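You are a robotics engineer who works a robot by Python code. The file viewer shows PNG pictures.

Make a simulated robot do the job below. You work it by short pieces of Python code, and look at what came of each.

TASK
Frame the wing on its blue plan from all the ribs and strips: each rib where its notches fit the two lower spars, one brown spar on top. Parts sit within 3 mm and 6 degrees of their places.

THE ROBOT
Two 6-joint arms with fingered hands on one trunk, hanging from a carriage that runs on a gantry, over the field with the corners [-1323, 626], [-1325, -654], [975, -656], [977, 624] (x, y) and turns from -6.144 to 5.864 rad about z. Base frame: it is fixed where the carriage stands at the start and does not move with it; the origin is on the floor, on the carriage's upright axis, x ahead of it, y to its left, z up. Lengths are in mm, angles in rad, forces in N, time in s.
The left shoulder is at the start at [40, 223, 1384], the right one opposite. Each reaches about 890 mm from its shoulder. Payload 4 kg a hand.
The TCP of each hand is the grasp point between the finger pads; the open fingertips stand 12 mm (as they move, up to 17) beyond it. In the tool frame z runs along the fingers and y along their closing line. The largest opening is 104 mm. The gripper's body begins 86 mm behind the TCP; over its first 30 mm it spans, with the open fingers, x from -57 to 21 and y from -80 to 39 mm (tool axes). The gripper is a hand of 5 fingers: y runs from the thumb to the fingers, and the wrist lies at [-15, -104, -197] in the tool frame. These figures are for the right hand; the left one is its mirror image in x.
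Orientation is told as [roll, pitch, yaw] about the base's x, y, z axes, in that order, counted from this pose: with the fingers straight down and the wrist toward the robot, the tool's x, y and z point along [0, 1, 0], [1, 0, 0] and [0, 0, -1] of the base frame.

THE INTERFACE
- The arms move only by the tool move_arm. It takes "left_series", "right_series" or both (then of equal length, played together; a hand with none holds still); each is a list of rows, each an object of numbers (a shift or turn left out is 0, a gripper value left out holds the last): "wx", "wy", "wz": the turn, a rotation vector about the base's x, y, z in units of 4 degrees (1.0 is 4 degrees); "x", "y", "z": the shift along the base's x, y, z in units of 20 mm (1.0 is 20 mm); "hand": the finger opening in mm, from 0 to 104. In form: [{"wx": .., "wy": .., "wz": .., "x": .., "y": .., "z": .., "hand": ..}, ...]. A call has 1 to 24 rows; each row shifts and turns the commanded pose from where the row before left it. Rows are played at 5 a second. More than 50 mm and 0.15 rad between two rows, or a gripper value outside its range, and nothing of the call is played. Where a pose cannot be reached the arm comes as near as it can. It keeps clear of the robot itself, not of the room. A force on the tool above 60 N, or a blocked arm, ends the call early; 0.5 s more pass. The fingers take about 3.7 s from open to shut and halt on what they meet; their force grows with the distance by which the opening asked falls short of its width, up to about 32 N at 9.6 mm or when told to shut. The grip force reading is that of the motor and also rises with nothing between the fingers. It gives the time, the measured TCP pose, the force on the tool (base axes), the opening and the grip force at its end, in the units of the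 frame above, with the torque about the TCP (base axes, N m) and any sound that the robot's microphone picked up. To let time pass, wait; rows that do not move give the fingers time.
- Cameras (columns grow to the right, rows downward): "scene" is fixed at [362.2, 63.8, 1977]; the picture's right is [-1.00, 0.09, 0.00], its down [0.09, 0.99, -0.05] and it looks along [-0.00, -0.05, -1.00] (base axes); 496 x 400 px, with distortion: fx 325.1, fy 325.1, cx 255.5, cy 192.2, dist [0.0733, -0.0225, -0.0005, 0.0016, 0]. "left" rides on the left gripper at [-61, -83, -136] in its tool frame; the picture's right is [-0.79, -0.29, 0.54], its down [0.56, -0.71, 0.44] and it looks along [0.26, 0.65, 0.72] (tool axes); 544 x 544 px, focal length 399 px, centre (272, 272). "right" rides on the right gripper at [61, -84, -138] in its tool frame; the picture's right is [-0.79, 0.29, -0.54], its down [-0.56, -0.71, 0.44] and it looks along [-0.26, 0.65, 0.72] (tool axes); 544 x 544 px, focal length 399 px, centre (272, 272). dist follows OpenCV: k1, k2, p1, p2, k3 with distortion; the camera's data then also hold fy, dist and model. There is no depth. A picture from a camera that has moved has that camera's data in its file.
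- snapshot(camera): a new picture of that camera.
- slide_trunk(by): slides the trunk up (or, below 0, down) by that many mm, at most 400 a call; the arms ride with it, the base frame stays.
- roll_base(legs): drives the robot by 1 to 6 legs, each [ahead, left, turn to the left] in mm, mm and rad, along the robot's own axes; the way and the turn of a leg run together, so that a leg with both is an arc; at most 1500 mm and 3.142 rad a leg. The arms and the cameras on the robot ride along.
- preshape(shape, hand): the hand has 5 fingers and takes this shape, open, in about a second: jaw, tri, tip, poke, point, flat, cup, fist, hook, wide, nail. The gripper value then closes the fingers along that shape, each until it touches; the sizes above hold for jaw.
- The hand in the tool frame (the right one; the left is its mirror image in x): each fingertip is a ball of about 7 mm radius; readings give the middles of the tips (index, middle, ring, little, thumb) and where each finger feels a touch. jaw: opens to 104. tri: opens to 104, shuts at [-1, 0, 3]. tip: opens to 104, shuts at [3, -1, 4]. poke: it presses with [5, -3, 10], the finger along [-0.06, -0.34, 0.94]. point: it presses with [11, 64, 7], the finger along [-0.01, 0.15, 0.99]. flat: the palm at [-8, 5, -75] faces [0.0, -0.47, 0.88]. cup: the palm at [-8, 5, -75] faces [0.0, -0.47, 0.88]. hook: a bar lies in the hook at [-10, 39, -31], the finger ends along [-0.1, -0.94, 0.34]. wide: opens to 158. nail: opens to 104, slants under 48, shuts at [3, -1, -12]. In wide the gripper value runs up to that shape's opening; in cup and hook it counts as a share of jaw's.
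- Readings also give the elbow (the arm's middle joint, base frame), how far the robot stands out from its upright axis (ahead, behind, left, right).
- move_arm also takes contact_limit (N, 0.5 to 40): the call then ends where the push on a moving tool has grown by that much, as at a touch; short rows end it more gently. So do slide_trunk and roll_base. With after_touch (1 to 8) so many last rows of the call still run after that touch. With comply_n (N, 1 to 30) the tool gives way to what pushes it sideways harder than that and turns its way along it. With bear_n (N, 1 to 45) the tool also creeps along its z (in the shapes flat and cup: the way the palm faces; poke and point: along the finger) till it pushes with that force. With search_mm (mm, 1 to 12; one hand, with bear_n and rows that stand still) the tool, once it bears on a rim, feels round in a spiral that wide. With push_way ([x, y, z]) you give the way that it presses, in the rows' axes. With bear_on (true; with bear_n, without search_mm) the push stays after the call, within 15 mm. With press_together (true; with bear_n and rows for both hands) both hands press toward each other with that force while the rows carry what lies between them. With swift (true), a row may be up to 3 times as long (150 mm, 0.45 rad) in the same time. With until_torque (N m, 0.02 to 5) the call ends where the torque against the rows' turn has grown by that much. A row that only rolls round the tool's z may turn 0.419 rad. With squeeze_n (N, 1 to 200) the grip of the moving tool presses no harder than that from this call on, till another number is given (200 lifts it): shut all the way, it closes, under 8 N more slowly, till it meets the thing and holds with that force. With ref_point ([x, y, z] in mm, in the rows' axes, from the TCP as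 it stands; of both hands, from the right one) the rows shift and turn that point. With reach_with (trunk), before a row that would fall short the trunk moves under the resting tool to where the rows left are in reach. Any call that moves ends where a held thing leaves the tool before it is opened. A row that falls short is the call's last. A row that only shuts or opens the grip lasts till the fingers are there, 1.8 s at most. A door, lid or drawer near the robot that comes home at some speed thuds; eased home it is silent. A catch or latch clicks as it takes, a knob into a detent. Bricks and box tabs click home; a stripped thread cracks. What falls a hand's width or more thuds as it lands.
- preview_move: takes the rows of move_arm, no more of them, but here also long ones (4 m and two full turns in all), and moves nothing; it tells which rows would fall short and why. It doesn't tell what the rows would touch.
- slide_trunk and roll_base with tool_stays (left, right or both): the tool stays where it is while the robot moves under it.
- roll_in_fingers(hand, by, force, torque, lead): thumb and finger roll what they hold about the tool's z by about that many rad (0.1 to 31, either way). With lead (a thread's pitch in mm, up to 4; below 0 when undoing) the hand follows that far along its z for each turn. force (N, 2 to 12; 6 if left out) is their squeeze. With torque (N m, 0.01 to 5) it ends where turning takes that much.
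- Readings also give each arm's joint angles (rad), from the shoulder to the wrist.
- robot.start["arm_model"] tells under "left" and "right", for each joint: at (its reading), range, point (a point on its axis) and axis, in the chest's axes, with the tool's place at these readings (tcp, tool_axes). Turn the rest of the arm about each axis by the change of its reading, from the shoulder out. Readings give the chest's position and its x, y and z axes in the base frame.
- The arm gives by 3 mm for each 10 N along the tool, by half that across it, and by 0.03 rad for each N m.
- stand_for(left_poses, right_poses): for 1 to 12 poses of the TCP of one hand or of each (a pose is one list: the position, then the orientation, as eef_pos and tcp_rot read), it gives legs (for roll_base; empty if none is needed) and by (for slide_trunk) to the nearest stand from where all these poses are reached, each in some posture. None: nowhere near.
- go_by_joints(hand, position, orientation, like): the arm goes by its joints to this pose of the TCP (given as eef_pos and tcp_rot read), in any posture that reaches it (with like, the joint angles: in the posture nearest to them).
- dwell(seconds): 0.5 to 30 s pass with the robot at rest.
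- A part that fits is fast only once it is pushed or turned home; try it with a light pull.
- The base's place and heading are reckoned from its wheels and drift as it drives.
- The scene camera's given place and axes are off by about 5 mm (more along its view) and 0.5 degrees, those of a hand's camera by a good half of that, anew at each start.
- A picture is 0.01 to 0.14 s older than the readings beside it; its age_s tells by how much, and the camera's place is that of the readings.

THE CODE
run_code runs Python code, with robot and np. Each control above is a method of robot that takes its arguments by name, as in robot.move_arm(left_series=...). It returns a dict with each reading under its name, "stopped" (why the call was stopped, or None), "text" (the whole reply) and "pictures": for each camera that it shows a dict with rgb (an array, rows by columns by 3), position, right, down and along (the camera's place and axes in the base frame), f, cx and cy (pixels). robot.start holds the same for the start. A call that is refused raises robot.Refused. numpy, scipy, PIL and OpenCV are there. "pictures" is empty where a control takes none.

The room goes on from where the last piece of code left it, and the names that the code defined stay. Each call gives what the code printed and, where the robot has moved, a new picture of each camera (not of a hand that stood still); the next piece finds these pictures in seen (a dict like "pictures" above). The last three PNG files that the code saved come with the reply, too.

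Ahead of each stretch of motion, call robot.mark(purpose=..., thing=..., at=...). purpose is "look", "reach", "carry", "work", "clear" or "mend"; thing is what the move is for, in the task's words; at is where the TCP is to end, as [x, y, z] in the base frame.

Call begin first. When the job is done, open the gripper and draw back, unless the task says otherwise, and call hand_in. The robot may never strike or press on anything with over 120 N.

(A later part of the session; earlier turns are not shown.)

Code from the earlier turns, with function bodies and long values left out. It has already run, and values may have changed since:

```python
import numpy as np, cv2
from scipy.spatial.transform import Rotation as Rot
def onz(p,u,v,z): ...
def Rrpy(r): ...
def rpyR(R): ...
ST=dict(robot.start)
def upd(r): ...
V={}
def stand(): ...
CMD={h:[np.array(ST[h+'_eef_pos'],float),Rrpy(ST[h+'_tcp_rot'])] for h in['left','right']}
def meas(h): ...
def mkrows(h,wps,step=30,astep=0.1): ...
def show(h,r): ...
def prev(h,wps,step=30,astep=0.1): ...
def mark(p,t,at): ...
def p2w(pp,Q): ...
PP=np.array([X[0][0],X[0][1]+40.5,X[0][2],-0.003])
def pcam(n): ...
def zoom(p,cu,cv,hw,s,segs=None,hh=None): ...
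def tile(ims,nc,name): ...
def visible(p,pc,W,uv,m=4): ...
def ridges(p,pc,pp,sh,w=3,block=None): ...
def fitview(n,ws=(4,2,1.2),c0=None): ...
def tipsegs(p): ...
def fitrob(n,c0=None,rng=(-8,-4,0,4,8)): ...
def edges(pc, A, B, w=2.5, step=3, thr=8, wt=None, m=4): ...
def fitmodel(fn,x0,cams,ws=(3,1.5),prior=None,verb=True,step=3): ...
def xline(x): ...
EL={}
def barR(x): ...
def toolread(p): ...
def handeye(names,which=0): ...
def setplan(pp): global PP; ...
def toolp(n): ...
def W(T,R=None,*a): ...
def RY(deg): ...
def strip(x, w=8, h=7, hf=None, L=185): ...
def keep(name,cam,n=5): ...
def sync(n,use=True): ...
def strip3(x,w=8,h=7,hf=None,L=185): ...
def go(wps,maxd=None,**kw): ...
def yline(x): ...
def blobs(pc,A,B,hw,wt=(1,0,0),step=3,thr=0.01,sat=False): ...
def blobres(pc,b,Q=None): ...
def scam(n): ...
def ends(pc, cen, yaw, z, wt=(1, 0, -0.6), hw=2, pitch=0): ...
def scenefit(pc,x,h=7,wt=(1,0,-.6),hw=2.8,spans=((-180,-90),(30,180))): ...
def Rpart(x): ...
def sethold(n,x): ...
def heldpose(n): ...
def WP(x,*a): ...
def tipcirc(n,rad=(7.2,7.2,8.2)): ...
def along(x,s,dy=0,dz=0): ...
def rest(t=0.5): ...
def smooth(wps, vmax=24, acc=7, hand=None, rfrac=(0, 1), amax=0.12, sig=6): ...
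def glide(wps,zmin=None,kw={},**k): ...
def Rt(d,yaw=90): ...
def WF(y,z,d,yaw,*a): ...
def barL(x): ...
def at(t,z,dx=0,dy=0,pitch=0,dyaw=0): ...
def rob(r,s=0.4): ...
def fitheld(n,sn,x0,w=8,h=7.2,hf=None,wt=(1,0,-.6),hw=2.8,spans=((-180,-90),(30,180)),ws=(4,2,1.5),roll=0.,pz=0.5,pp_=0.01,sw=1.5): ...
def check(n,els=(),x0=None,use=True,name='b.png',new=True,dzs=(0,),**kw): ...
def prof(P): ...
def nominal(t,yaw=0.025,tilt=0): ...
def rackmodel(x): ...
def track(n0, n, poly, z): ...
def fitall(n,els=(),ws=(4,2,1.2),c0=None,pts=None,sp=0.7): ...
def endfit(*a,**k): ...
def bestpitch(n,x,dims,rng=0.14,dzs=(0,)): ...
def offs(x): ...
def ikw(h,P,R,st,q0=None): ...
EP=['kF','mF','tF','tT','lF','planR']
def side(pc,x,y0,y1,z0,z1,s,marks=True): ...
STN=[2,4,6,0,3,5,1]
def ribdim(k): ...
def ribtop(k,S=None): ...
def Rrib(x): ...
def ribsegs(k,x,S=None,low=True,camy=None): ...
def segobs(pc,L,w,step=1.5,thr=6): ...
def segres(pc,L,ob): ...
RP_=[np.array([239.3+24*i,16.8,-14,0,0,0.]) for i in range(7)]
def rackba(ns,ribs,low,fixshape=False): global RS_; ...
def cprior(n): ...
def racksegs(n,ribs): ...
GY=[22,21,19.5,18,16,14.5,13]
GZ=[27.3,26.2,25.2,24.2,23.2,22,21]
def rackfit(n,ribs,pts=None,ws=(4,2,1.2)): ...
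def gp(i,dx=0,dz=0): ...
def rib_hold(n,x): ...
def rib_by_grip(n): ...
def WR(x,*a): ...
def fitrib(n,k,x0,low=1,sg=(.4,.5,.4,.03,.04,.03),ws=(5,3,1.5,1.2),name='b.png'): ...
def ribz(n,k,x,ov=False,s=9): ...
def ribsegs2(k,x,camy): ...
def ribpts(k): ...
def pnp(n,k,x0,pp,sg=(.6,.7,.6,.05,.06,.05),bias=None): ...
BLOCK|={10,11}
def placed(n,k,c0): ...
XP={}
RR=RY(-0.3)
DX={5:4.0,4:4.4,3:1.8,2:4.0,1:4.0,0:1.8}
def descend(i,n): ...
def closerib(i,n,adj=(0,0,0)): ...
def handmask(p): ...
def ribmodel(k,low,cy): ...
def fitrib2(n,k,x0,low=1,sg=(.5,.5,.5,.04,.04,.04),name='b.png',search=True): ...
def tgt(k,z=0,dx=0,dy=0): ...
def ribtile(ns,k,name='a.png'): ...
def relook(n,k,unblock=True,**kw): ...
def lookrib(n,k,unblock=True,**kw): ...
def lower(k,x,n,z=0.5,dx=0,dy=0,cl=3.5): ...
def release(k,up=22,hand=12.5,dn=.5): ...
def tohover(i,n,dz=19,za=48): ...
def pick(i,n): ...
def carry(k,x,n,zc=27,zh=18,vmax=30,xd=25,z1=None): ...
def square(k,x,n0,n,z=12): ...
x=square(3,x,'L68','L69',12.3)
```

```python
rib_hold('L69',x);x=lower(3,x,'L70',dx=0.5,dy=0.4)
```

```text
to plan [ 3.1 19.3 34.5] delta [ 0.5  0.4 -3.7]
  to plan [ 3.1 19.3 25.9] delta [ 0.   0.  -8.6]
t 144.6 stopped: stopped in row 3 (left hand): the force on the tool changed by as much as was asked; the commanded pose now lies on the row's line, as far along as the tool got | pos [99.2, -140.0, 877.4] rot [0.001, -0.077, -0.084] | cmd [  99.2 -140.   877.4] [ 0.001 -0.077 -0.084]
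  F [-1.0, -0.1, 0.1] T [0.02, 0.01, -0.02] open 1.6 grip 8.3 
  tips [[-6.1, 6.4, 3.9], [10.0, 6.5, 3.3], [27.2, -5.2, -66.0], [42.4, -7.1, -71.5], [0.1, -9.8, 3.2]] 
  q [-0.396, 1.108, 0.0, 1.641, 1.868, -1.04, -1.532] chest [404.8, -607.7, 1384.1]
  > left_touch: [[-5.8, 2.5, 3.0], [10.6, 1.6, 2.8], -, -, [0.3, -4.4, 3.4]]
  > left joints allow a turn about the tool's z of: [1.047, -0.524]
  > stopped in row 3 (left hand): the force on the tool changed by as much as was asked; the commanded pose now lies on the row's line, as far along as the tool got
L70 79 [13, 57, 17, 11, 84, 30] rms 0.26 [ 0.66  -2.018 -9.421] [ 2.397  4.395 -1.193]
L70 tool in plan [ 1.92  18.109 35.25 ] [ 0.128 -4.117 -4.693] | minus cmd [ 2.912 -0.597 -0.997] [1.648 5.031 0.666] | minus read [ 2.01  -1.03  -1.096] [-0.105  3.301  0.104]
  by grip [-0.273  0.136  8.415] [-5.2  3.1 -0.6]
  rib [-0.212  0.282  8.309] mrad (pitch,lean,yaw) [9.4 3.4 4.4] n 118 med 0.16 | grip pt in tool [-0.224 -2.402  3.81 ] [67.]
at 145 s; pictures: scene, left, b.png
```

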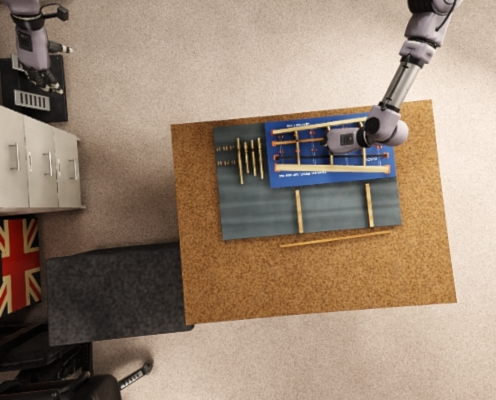

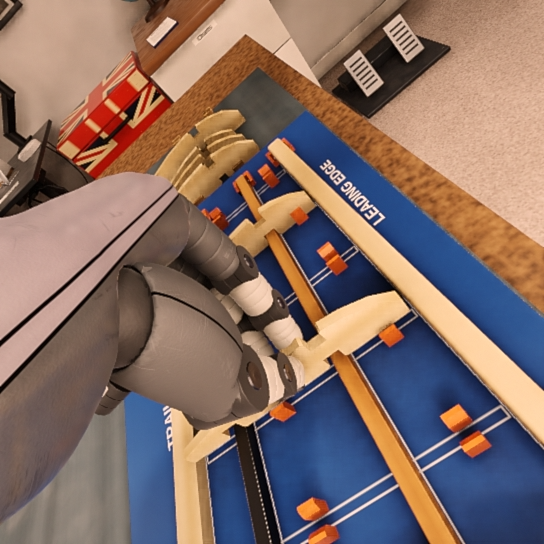

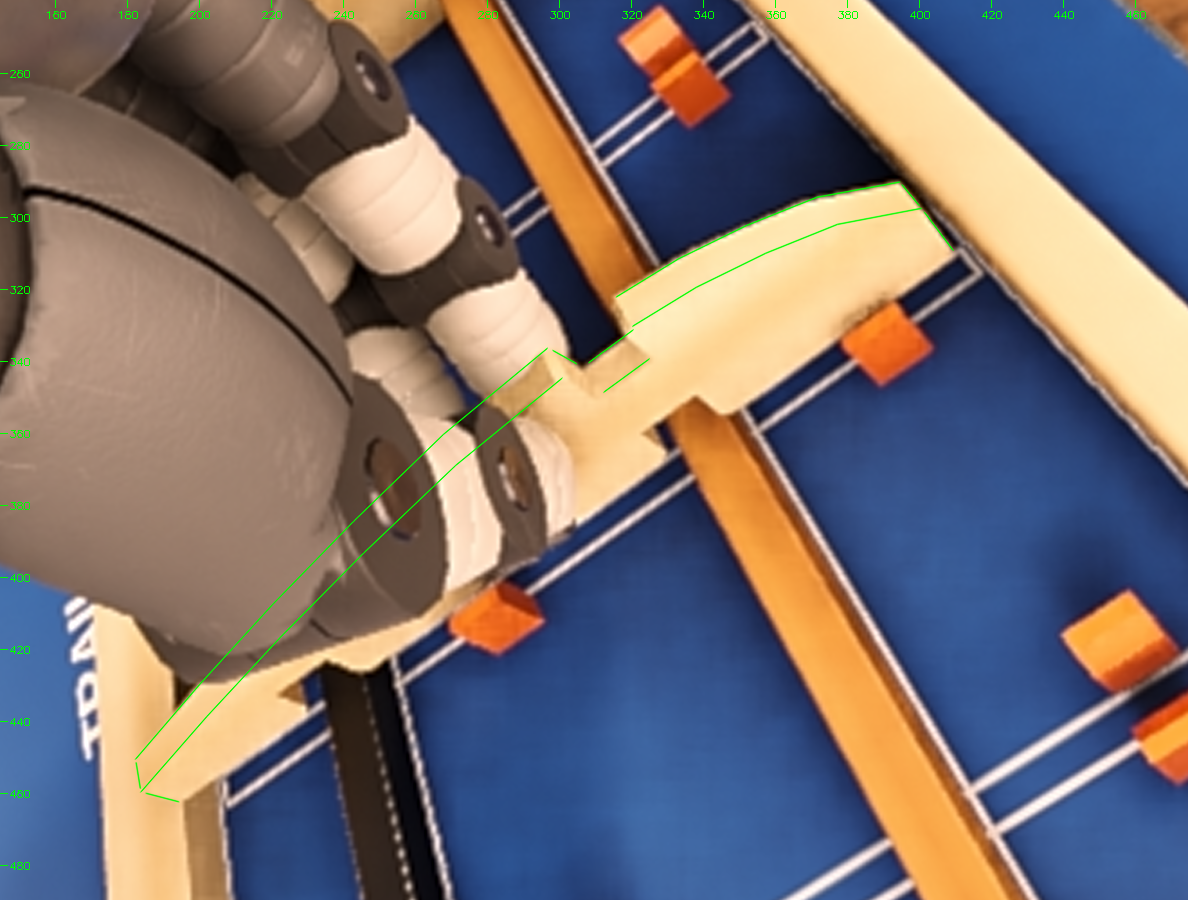

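```python
x=fitrib2('L70',3,x,name=None);pc=pcam('L70')
tile([zoom(pc,215,445,40,9),zoom(pc,340,355,40,9),zoom(pc,400,310,40,9)],2,'a.png')
def edgeoff(n,e,x0,x1):
    pc=pcam(n);A,B=[np.array(q,float) for q in EL[e]];f=lambda x:A+(B-A)*(x-A[0])/(B[0]-A[0])
    u=edges(pc,f(x0),f(x1),3,1.5)
    if not len(u):return None
    P=np.array([onz(pc,a,b,A[2]) for a,b in u]);return np.median([p[1]-f(p[0])[1] for p in P]).round(2),len(u)
for e in EP[:5]:print(e,edgeoff('L70',e,-30,-8),edgeoff('L69',e,-30,-8))
```

```text
rib [-0.725  0.246  8.492] mrad (pitch,lean,yaw) [ 8.  22.1  2.4] n 187 med 0.24 | grip pt in tool [-0.231 -2.44   3.655] [134. 134. 134. 135. 134. 135.]
kF (np.float64(-0.16), 14) (np.float64(-0.17), 14)
mF (np.float64(-0.09), 14) (np.float64(-0.12), 14)
tF (np.float64(0.08), 12) (np.float64(0.01), 12)
tT (np.float64(0.03), 14) (np.float64(-0.0), 14)
lF (np.float64(0.05), 13) (np.float64(0.22), 11)
at 145 s; pictures: a.png
```

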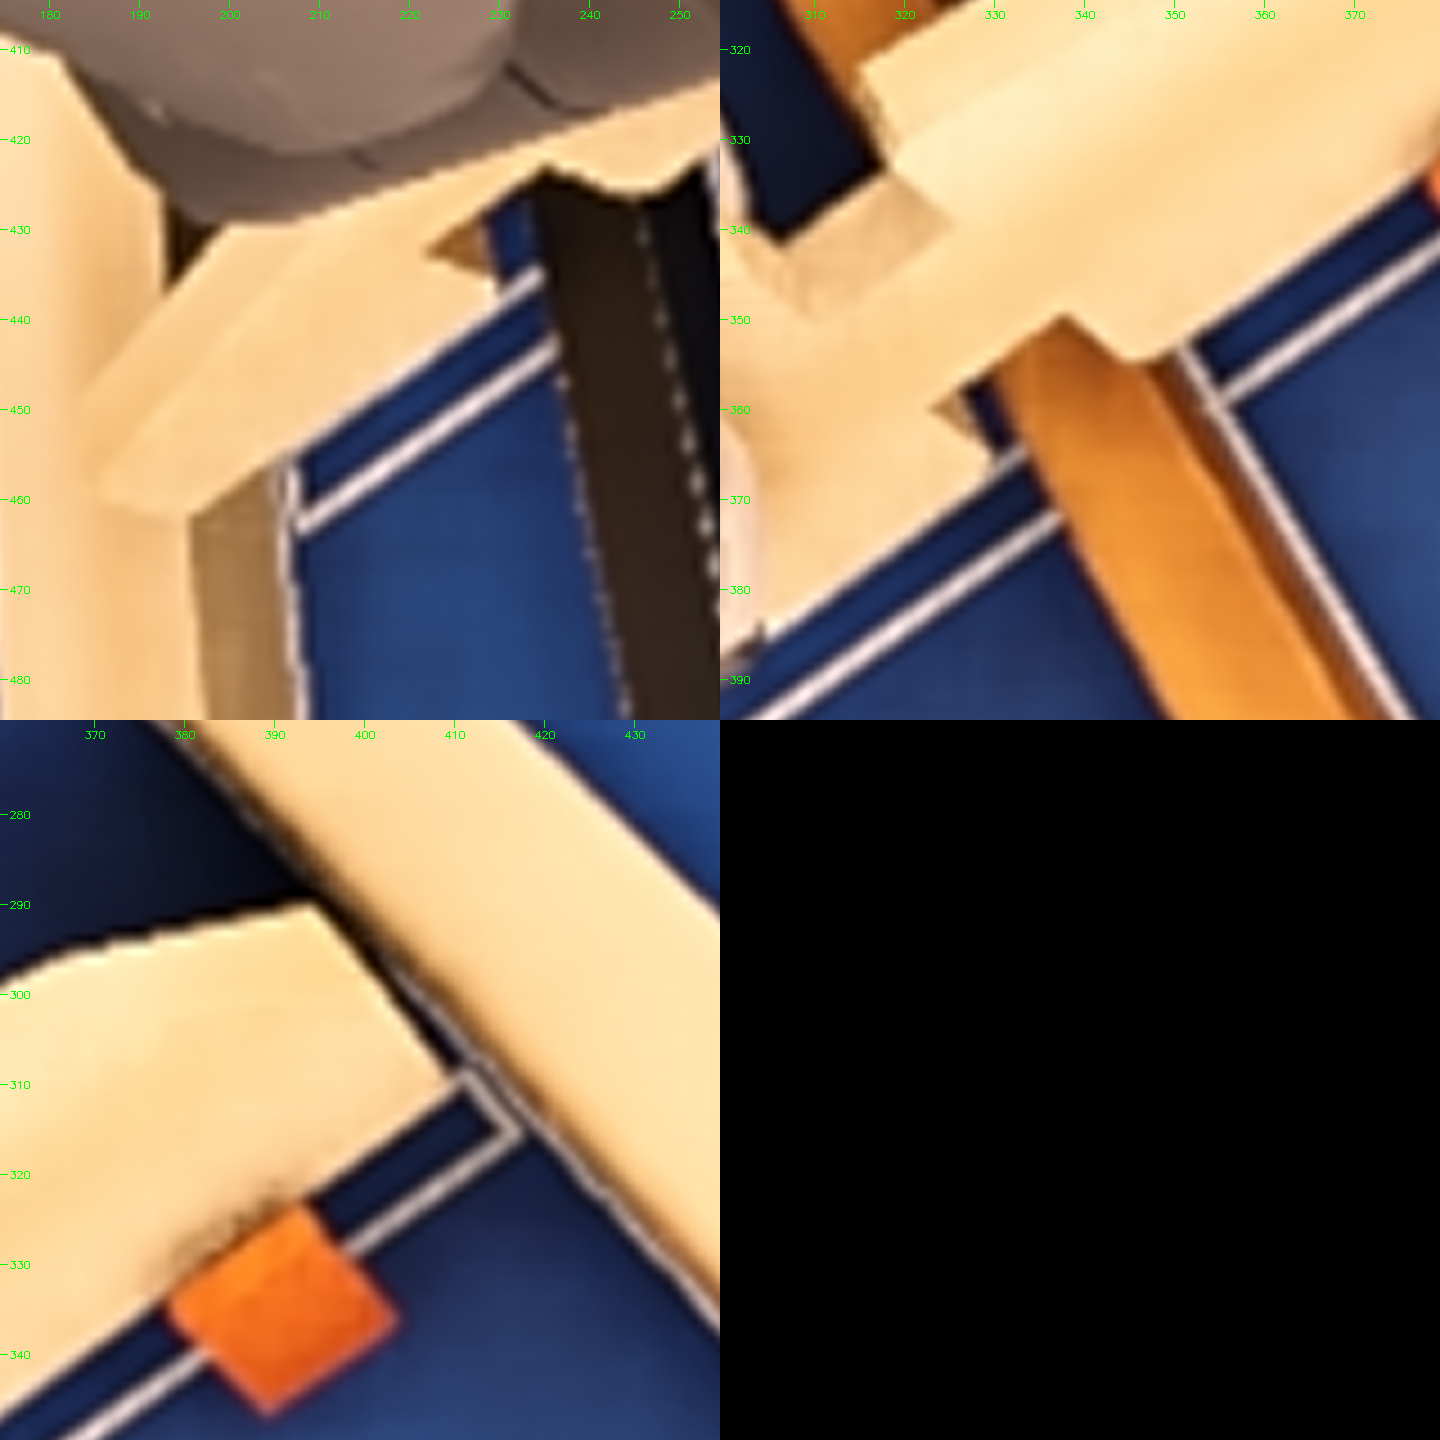

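```python
c=V['L69']['cmd'];P=c[0]+[.5,.4,0];P[2]=c[0][2]+toolp('L70')[0][2]-toolp('L69')[0][2]
CMD['left']=[P.copy(),c[1].copy()];V['L70']['cmd']=[P.copy(),c[1].copy()];sync('L70')
def move(h,wps,step=30,astep=0.1,**kw):
    rows,poses=mkrows(h,wps,step,astep);P0,R0_=CMD[h];m0=meas(h)[0]
    r=upd(robot.move_arm(**{h+'_series':rows},**kw))
    if not r['stopped']: CMD[h]=list(poses[-1])
    elif "row's line" in r['stopped']:
        # the aim stays on the path: take its point nearest to where the tool got
        est=P0+meas(h)[0]-m0;pp=[(P0,R0_)]+poses
        C=[(a[0]+(b[0]-a[0])*t,Rot.from_rotvec(Rot.from_matrix(b[1]@a[1].T).as_rotvec()*t).as_matrix()@a[1]) for a,b in zip(pp,pp[1:]) for t in np.linspace(0,1,41)]
        CMD[h]=list(min(C,key=lambda c:np.linalg.norm(c[0]-est)))
    else: CMD[h]=[P0+meas(h)[0]-m0,meas(h)[1]];print('CMD ESTIMATED')
    show(h,r);return r
def lower(k,x,n,z=0.5,dx=0,dy=0,cl=3.5):
    P,R=CMD['left'];dz=z-x[2];d1=min(0,9.5-x[2])
    go([(P+[dx,dy,d1],R,None,4),(P+[dx,dy,dz],R,None,2.5)],maxd=16,contact_limit=cl)
    return lookrib(n,k,False,search=False,low=0 if z<3 else 1,sg=(.4,.4,.4,.02,.015,.02))
rib_hold('L70',x);x=lower(3,x,'L71',dy=-1.3)
```

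```text
L70 tool in plan [ 1.92  18.109 35.25 ] [ 0.128 -4.117 -4.693] | minus cmd [-1.18  -1.158  1.424] [-4.02   4.114  1.349] | minus read [ 2.01  -1.03  -1.096] [-0.105  3.301  0.104]
  to plan [ 3.1 18.  33.8] delta [ 0.  -1.3  0. ]
  to plan [ 3.1 18.  25.8] delta [ 0.  0. -8.]
t 146.0 stopped: None | pos [100.2, -141.8, 869.8] rot [0.002, -0.077, -0.084] | cmd [ 103.3 -140.7  867. ] [ 0.007 -0.076 -0.085]
  F [-0.8, -0.4, 1.5] T [0.0, 0.02, -0.01] open 1.6 grip 7.8 
  tips [[-6.1, 6.4, 3.9], [10.0, 6.5, 3.3], [27.2, -5.2, -66.0], [42.4, -7.1, -71.5], [0.1, -9.8, 3.2]] 
  q [-0.38, 1.075, 0.0, 1.625, 1.838, -1.058, -1.538] chest [404.8, -607.7, 1384.1]
  > left_touch: [[-5.6, 1.8, 2.9], [10.0, 0.6, 3.4], -, -, [0.2, -3.7, 3.1]]
  > left joints allow a turn about the tool's z of: [1.047, -0.698]
L71 75 [12, 17, 17, 14, 76, 34] rms 0.41 [  0.696  -4.593 -10.526] [-0.15   5.581  1.46 ]
L71 tool in plan [ 1.981 15.666 28.902] [ 0.216 -3.935 -4.674] | minus cmd [-1.121 -2.301  3.068] [-2.235  7.157  1.798] | minus read [ 1.745 -2.178  0.402] [ 1.269  6.464 -0.165]
  by grip [-0.738 -2.15   2.12 ] [ 9.8 25.2  2.9]
  rib [-0.754 -2.156  2.065] mrad (pitch,lean,yaw) [ 8.2 26.2  7.5] n 114 med 0.2 | grip pt in tool [-0.207 -2.525  3.731] [73.]
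at 146 s; pictures: scene, left, b.png
```

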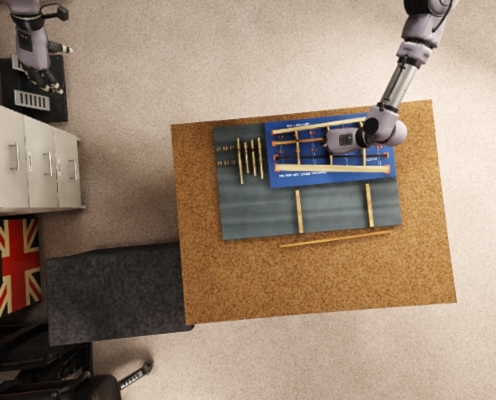

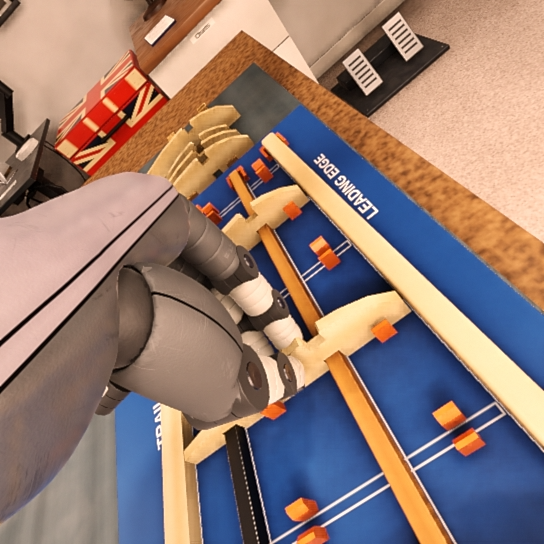

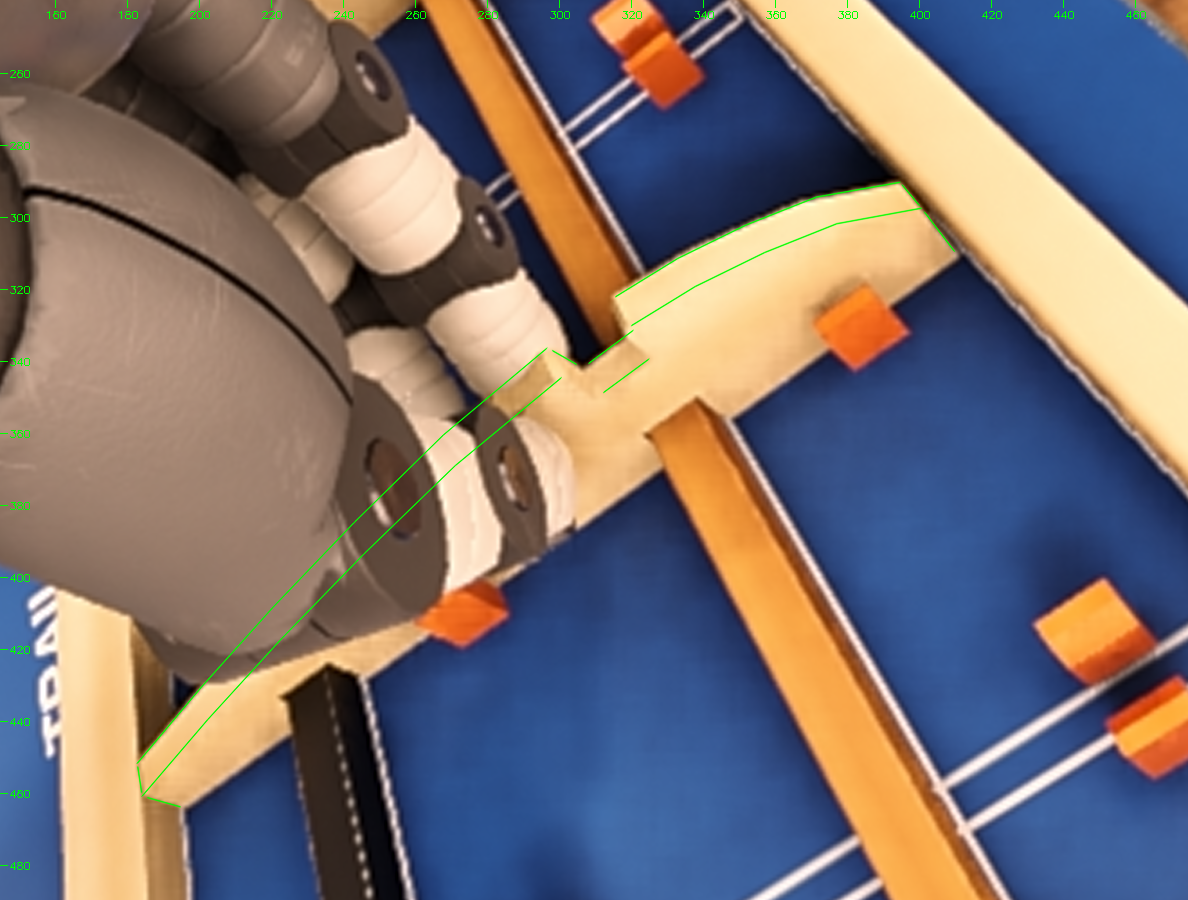

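```python
release(3,up=20,dn=.7);XP[3]=placed('L72',3,cprior('L71'))
```

```text
t 148.5 stopped: None | pos [98.9, -141.0, 888.8] rot [0.002, -0.077, -0.082] | cmd [ 103.3 -140.7  887. ] [ 0.007 -0.076 -0.085]
  F [-0.4, -0.3, 0.6] T [-0.04, 0.01, 0.01] open 12.7 grip 0.0 
  tips [[-6.6, 12.8, 4.0], [9.8, 12.5, 3.9], [25.9, -7.2, -54.9], [41.9, -9.7, -62.0], [0.1, -14.2, 3.0]] 
  q [-0.44, 1.175, 0.0, 1.676, 1.929, -0.991, -1.532] chest [404.9, -607.8, 1384.1]
  > left joints allow a turn about the tool's z of: [1.047, -1.047]
L72 85 [14, 65, 16, 13, 84, 34] rms 0.27 [ 0.104 -3.149 -8.866] [ 3.707  5.254 -0.138]
L72 tool in plan [ 1.411 16.579 46.829] [ 0.146 -4.096 -4.639] | minus cmd [-1.691 -1.388  0.995] [-3.682  4.451  2.312] | minus read [ 2.615 -1.48  -0.752] [-0.53   3.377 -1.382]
  rib [-0.743 -0.716  0.722] turn mrad (pitch,lean,yaw) [ 7.  16.1  3.2] n 66 med 0.16 | grip pt in tool [ 0.336 -3.534 22.991]
at 149 s; pictures: scene, left, b.png
```

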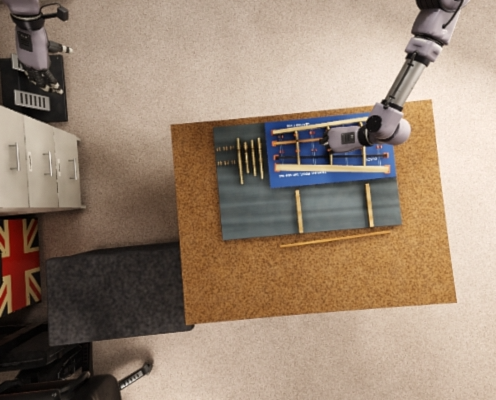

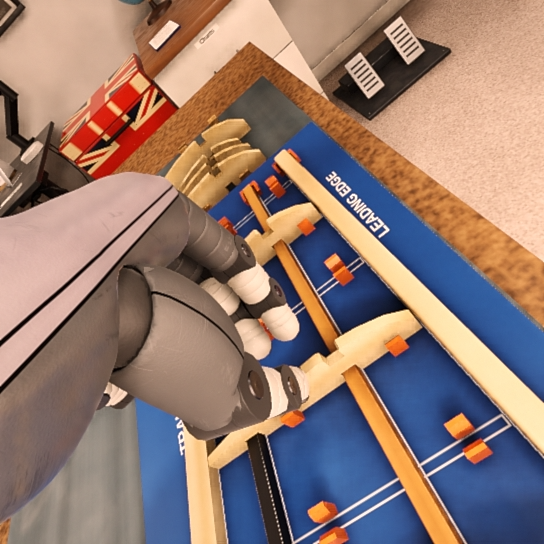

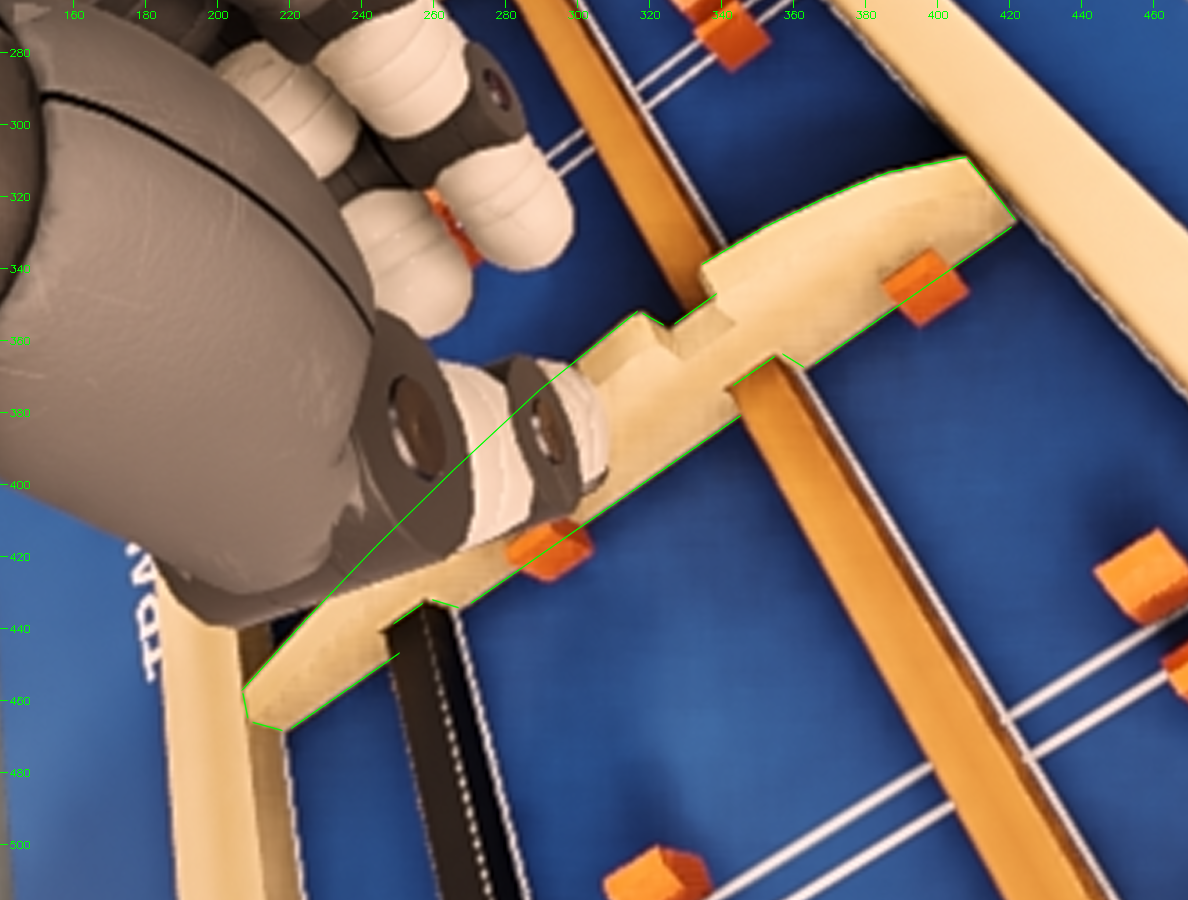

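```python
print([l for l in ST['text'].split('\n') if l.startswith(('trunk','robot x','stands'))])
for rp in([0,-.05,-.02],[0.04,-.07,.03],[0,-.07,-.08],[-.03,-.02,0]):
    R=Rrpy(rp);print(rp)
    prev('left',[W([-110,22,64],R,None,45),W([-150,22,64],R),W([-164,22,58],R),W([-164,22,46],R),W([-164,22,27],R)])
```

```text
['trunk travel left (down, up): [-717.0, 83.0]', 'robot x, y, heading: [402.5, -607.6, 1.16]', 'stands out: [475.0, 94.0, 640.0, 626.0]']
[0, -0.05, -0.02]
8 rows: every row is in reach
left fingertips at the last pose, as now bent (base frame): [[-53.0, -143.0, 866.0], [-52.0, -126.0, 867.0], [-75.0, -110.0, 925.0], [-78.0, -94.0, 931.0], [-80.0, -135.0, 866.0]]
[0.04, -0.07, 0.03]
8 rows: every row is in reach
left fingertips at the last pose, as now bent (base frame): [[-52.0, -142.0, 866.0], [-53.0, -125.0, 867.0], [-78.0, -112.0, 926.0], [-82.0, -97.0, 933.0], [-80.0, -136.0, 866.0]]
[0, -0.07, -0.08]
8 rows: every row is in reach
left fingertips at the last pose, as now bent (base frame): [[-53.0, -144.0, 867.0], [-52.0, -127.0, 867.0], [-75.0, -109.0, 925.0], [-77.0, -93.0, 931.0], [-80.0, -134.0, 866.0]]
[-0.03, -0.02, 0]
8 rows: every row is in reach
left fingertips at the last pose, as now bent (base frame): [[-53.0, -143.0, 866.0], [-53.0, -126.0, 866.0], [-74.0, -108.0, 925.0], [-77.0, -92.0, 930.0], [-80.0, -136.0, 866.0]]
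at 149 s; pictures: scene
```

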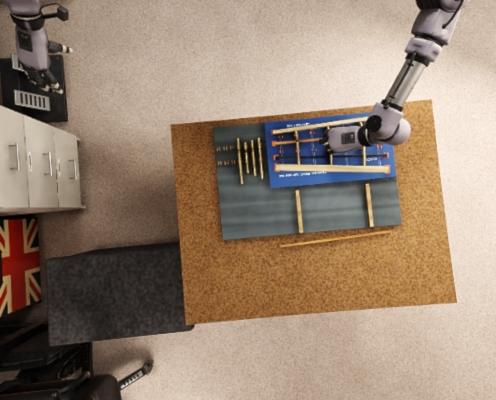

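```python
def chain(ps,st,q0):
    for T,R in ps:
        q,e,m,s,el=ikw('left',p2w(PP,np.array(T,float)),R,st,q0);q0=q;print('  ',T,q.round(2),round(e,4),round(m,2),round(s,3))
st=stand();print(st)
for rp in([0,-.05,-.02],[0.04,-.07,.03]):
    R=Rrpy(rp);print(rp)
    chain([([x_,22,z_],R) for x_,z_ in((100,64),(50,64),(0,64),(-50,64),(-110,64),(-150,64),(-164,58),(-164,46),(-164,38),(-164,27))],st,[-0.286, 0.819, 0.0, 1.902, 1.375, -1.14, -1.08])
```

```text
(404.9, -607.8, np.float64(1.1600349998793407), 1384.1)
[0, -0.05, -0.02]
   [100, 22, 64] [-0.3   0.92  0.    1.92  1.47 -1.1  -1.08] 0.0 0.6 0.258
   [50, 22, 64] [-0.4   1.12  0.    1.85  1.71 -0.95 -1.23] 0.0 0.67 0.203
   [0, 22, 64] [-0.5   1.27  0.    1.74  1.98 -0.87 -1.45] 0.0 0.65 0.156
   [-50, 22, 64] [-0.57  1.36  0.    1.59  2.2  -0.89 -1.68] 0.0 0.58 0.131
   [-110, 22, 64] [-0.57  1.37  0.    1.39  2.32 -1.02 -1.86] 0.0 0.54 0.13
   [-150, 22, 64] [-0.5   1.33  0.    1.24  2.3  -1.15 -1.94] 0.0 0.56 0.138
   [-164, 22, 58] [-0.43  1.28  0.    1.16  2.23 -1.22 -1.96] 0.0001 0.63 0.146
   [-164, 22, 46] [-0.37  1.22  0.    1.13  2.16 -1.26 -1.95] 0.0 0.71 0.155
   [-164, 22, 38] [-0.33  1.19  0.    1.1   2.11 -1.28 -1.95] 0.0 0.73 0.159
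   [-164, 22, 27] [-0.28  1.14  0.    1.06  2.05 -1.31 -1.96] 0.0 0.7 0.161
[0.04, -0.07, 0.03]
   [100, 22, 64] [-0.36  0.96  0.    1.95  1.47 -0.97 -1.05] 0.0 0.56 0.244
   [50, 22, 64] [-0.48  1.17  0.    1.88  1.75 -0.8  -1.23] 0.0 0.64 0.18
   [0, 22, 64] [-0.59  1.35  0.    1.76  2.1  -0.72 -1.52] 0.0 0.56 0.126
   [-50, 22, 64] [-0.67  1.44  0.    1.6   2.38 -0.77 -1.79] 0.0001 0.48 0.106
   [-110, 22, 64] [-0.66  1.43  0.    1.39  2.49 -0.92 -1.96] 0.0001 0.37 0.113
   [-150, 22, 64] [-0.59  1.37  0.    1.24  2.45 -1.07 -2.01] 0.0 0.41 0.127
   [-164, 22, 58] [-0.52  1.32  0.    1.17  2.37 -1.14 -2.01] 0.0001 0.49 0.14
   [-164, 22, 46] [-0.45  1.26  0.    1.14  2.28 -1.17 -2.  ] 0.0 0.58 0.152
   [-164, 22, 38] [-0.41  1.22  0.    1.12  2.23 -1.19 -1.99] 0.0 0.63 0.158
   [-164, 22, 27] [-0.35  1.17  0.    1.08  2.16 -1.22 -1.99] 0.0 0.7 0.163
at 149 s; pictures: none, as the robot has not moved
```

```python
def tgt(k,z=0,dx=0,dy=0): xk=(k-3)*55;return np.array([xk+dx,-0.65+dy,z,0,0,0],float)
GZ[0]=28.3
tohover(3,'L73',20)
```

```text
13 rows [[6.4, 17.9, 46.4], [98.4, 24.6, 46.9], [253.4, 35.8, 47.8], [313.1, 38.4, 34.3]]
t 151.6 stopped: None | pos [411.7, -121.5, 877.7] rot [-0.005, -0.003, -0.009] | cmd [ 415.  -120.4  874.9] [ 0.001  0.002 -0.007]
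  F [0.3, 0.1, 0.6] T [0.01, -0.02, 0.0] open 9.2 grip 0.1 
  tips [[-5.7, 10.8, 3.6], [10.0, 10.8, 4.0], [25.9, -7.2, -54.9], [41.9, -9.7, -62.0], [0.1, -13.9, 3.6]] 
  q [0.106, 0.047, 0.0, 1.765, 0.637, -1.578, -1.065] chest [404.9, -607.6, 1384.1]
  > left joints allow a turn about the tool's z of: [0.698, -0.873]
L73 228 med 0.15 [ 1.236  0.499  0.193  1.638 -1.245 -0.58 ]
L73 tool in plan [314.566  38.412  33.864] [-0.26   0.071 -0.414] | minus cmd [-0.209 -0.416  0.091] [-5.534 -0.74  -1.976] | minus read [ 2.476 -0.265 -2.639] [-0.857  1.247 -0.686]
want [313.075  38.428  34.273]
  rib [311.189  16.408 -14.086] turn mrad (pitch,lean,yaw) [0.8 9.1 1.2] n 119 med 0.1 | grip pt in tool [ 0.058 -3.151 23.137]
at 152 s; pictures: scene, left, b.png
```

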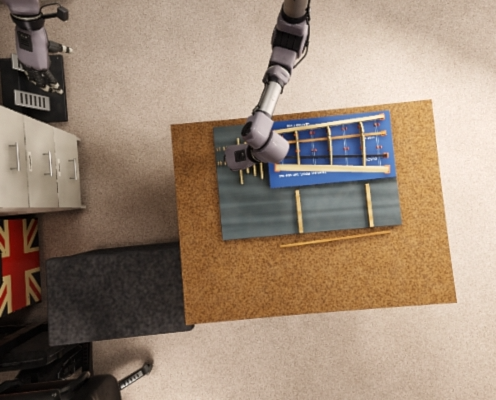

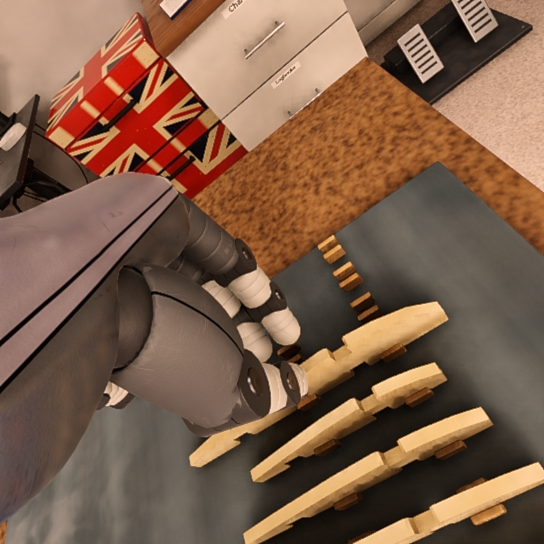

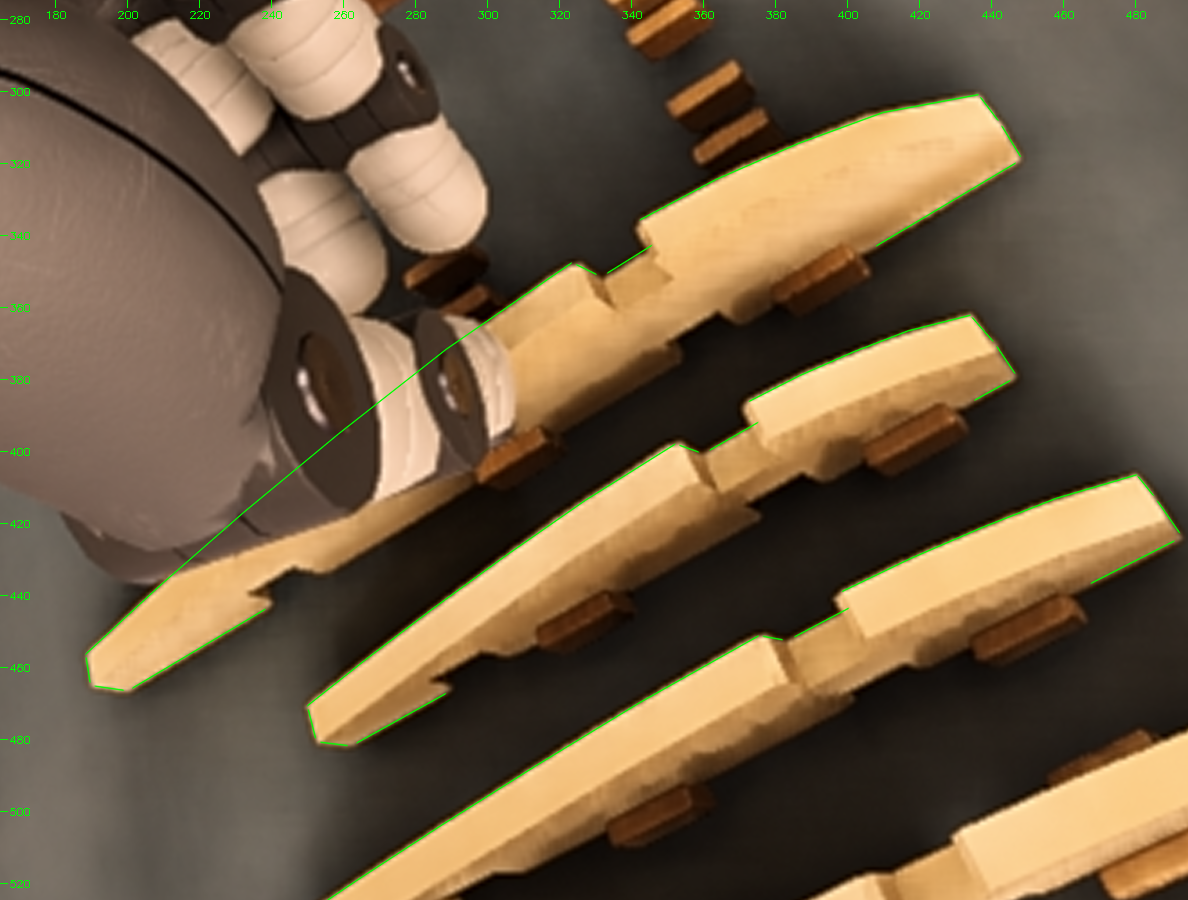

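```python
x=pick(3,'L74')
```

```text
to plan [313.4  38.8  28.2] delta [-1.4  0.  -5.6]
  to plan [313.3  38.8  19.2] delta [-0.1  0.  -9. ]
  to plan [313.3  38.8  14.2] delta [ 0.  0. -5.]
  to plan [313.3  38.8  14.2] delta [0. 0. 0.]
  to plan [313.3  38.8  14.2] delta [0. 0. 0.]
  to plan [313.3  38.8  14.2] delta [0. 0. 0.]
t 154.6 stopped: None | pos [410.4, -120.8, 858.2] rot [0.006, -0.003, -0.008] | cmd [ 413.5 -120.3  855.3] [ 0.005  0.001 -0.005]
  F [0.5, 0.0, 0.2] T [-0.02, 0.0, 0.01] open 1.4 grip 7.9 
  tips [[-5.9, 7.8, 3.4], [10.1, 7.8, 3.7], [26.8, -6.6, -63.5], [42.2, -8.1, -68.0], [0.1, -7.8, 2.7]] 
  q [0.094, 0.051, 0.0, 1.716, 0.637, -1.522, -1.105] chest [404.9, -607.7, 1384.1]
  > left_mean force: [0.38, -0.35, -0.08]
  > left_touch: [[-5.9, 2.8, 4.0], [9.4, 1.5, 2.7], -, -, [-0.5, -1.6, 2.6]]
  > right_mean force: [0.3, -0.23, 0.12]
  > left joints allow a turn about the tool's z of: [0.873, -0.873]
L74 161 med 0.16 [ 0.551  0.012  0.38   0.45  -0.779 -1.321]
L74 tool in plan [312.363  38.053  14.204] [ 0.239 -0.117 -0.393] | minus cmd [-0.922 -0.79   0.022] [-1.379 -2.793 -3.61 ] | minus read [ 2.259 -0.617 -2.558] [-2.243  0.133 -0.536]
  rib [311.337  16.672 -14.104] mrad (pitch,lean,yaw) [ 8.1 14.  13. ] n 189 med 0.17 | grip pt in tool [ 0.398 -0.971  3.331] [131.]
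at 155 s; pictures: scene, left, b.png
```

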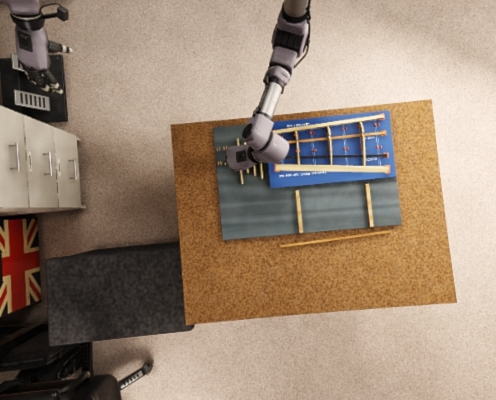

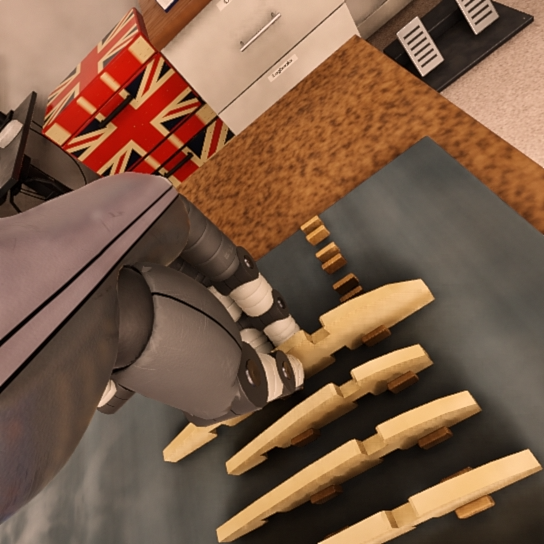

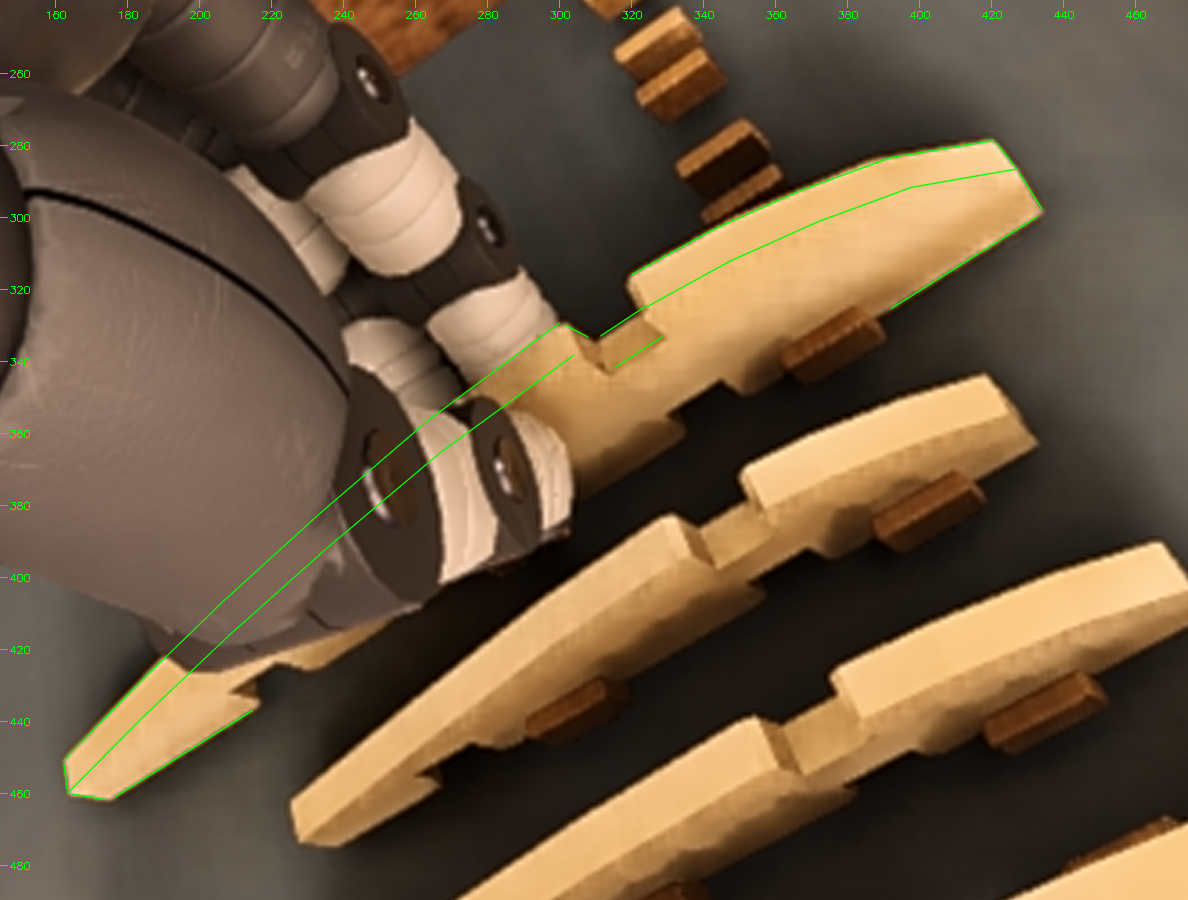

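```python
def expect(n,k,x,lean=.06,yaw=.02):
    T,R=toolp(n);G=np.array([0,GY[k],GZ[k]-3.5]);g=x[:3]+Rrib(x)@G;y=x.copy();y[4]=lean+rpyR(R)[1];y[5]=yaw+rpyR(R)[2];y[:3]=g-Rrib(y)@G;rib_hold(n,y);return y
x=expect('L74',0,x)
x=carry(0,x,'L75',zc=39,z1=33,vmax=35,xd=22,zh=19)
```

```text
24 rows [[312.4, 38.1, 16.9], [195.4, 33.7, 62.8], [-71.8, 23.6, 66.3], [-164.7, 20.9, 47.2]]
t 159.7 stopped: None | pos [-67.4, -136.5, 890.8] rot [-0.001, -0.039, -0.015] | cmd [ -63.6 -136.7  888.3] [-0.002 -0.037 -0.018]
  F [-0.2, -0.4, 0.3] T [0.01, -0.02, 0.0] open 0.2 grip 7.7 
  tips [[-5.7, 7.2, 4.0], [10.2, 7.2, 4.6], [27.6, -5.2, -66.0], [43.1, -7.1, -69.5], [0.1, -7.8, 2.7]] 
  q [-0.4, 1.243, 0.0, 1.138, 2.182, -1.237, -1.953] chest [404.9, -607.7, 1384.1]
  > left_touch: [[-5.8, 3.2, 3.6], [10.1, 2.5, 3.5], -, -, [-0.3, -3.1, 2.7]]
  > left joints allow a turn about the tool's z of: [1.571, -0.524]
L75 88 [32, 100, 23, 28, 121, 55] rms 0.27 [ 1.522 -3.338 -9.805] [ 2.898  1.66  -1.264]
L75 tool in plan [-165.08    21.092   47.578] [-0.074 -2.191 -0.812] | minus cmd [-1.326 -0.646  0.437] [ 0.908 -0.965  2.055] | minus read [ 2.141 -1.719 -1.303] [-0.291  0.119 -0.027]
  by grip [-166.334   -0.449   19.368] [ 2.2 21.8  5.7]
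  rib [-165.817   -0.587   19.21 ] mrad (pitch,lean,yaw) [-1.2 -1.5 14.2] n 227 med 0.2 | grip pt in tool [ 0.339 -1.228  3.551] [174. 174. 174. 174. 174. 174.]
at 160 s; pictures: scene, left, b.png
```

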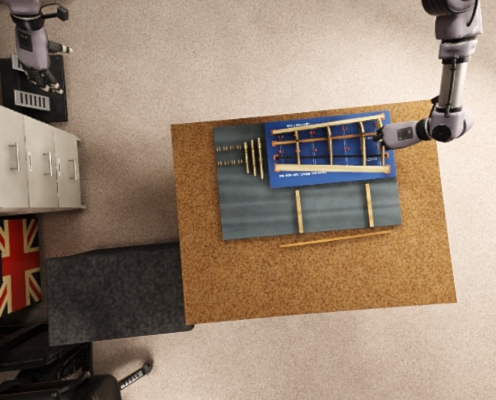

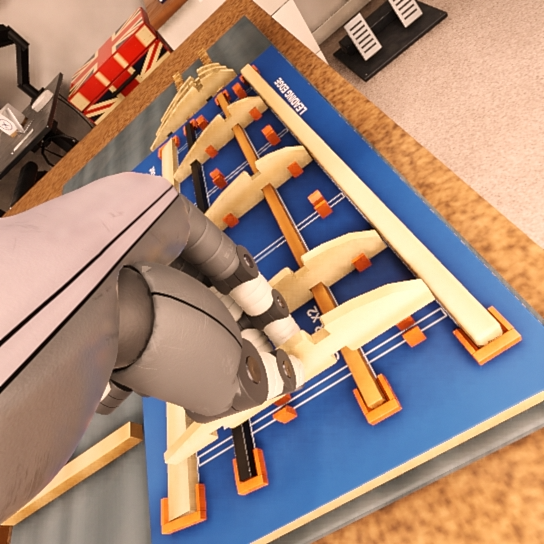

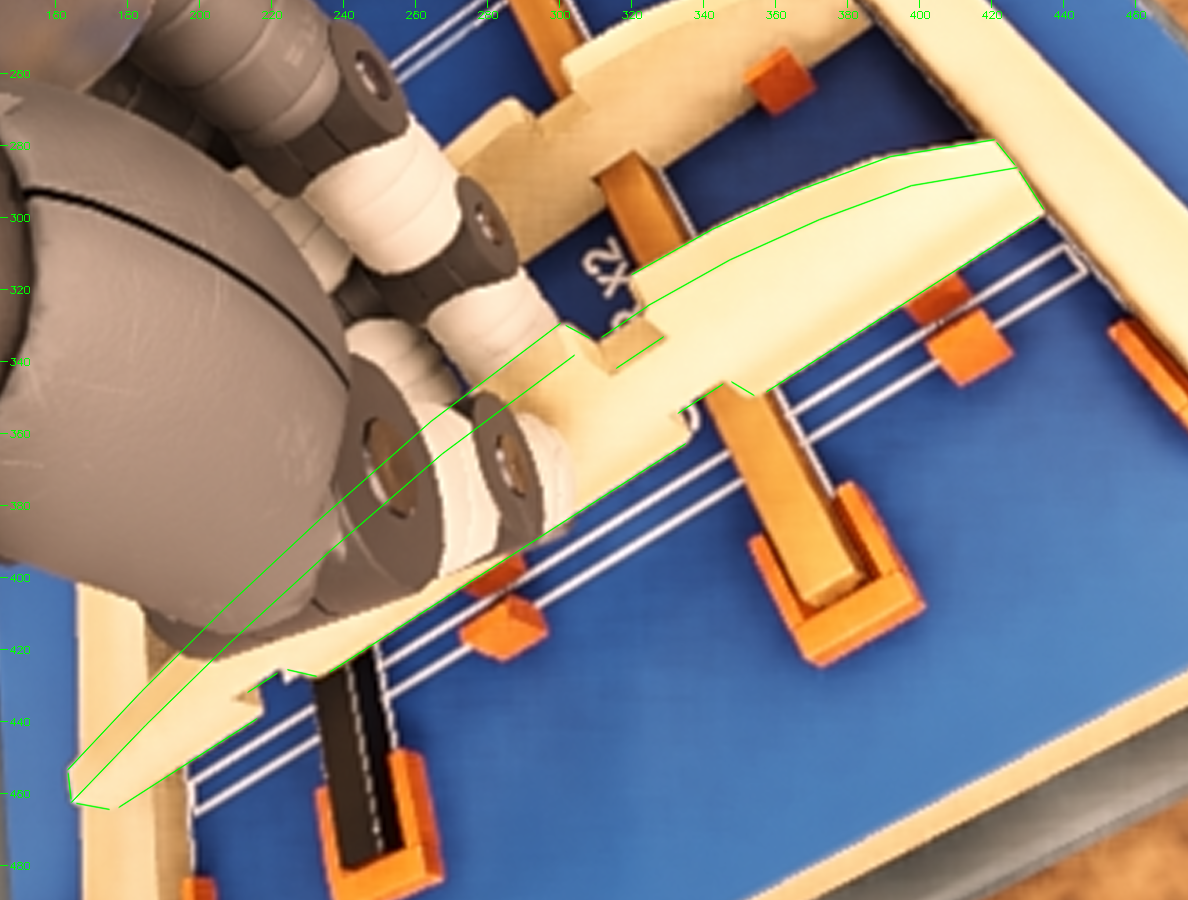

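```python
x=square(0,x,'L75','L76',11.5)
```

```text
5 rows [[-164.9, 21.1, 46.5], [-164.7, 21.1, 44.8], [-164.1, 21.0, 41.2], [-164.0, 21.0, 39.9]]
t 161.0 stopped: None | pos [-66.1, -136.5, 883.0] rot [-0.001, -0.038, -0.025] | cmd [ -62.4 -136.8  880.6] [-0.001 -0.037 -0.032]
  F [0.1, -0.2, 0.0] T [0.02, 0.02, 0.01] open 0.2 grip 7.8 
  tips [[-5.7, 7.2, 4.0], [10.2, 7.2, 4.6], [27.6, -5.2, -66.0], [43.1, -7.1, -69.5], [0.1, -7.8, 2.7]] 
  q [-0.358, 1.206, 0.0, 1.119, 2.124, -1.264, -1.95] chest [404.9, -607.7, 1384.1]
  > left_touch: [[-5.9, 3.3, 3.9], [9.6, 2.0, 4.3], -, -, [-1.0, -2.6, 2.7]]
  > left joints allow a turn about the tool's z of: [1.396, -0.524]
L76 72 [30, 104, 26, 28, 121, 55] rms 0.27 [ 1.292 -1.984 -9.597] [ 4.495  2.747 -0.183]
L76 tool in plan [-163.675   21.231   39.871] [-0.109 -2.112 -1.302] | minus cmd [-1.045 -0.396  0.413] [-0.909  0.441  7.658] | minus read [ 1.923 -1.288 -1.577] [-0.816  0.133 -0.374]
  by grip [-164.637   -0.457   11.517] [-1.8 -0.1  5.6]
  rib [-164.654   -0.57    11.565] mrad (pitch,lean,yaw) [-2.7 -2.3  4.8] n 230 med 0.21 | grip pt in tool [ 0.247 -1.28   3.522] [152. 152. 152. 152. 152. 152.]
at 161 s; pictures: scene, left, b.png
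```

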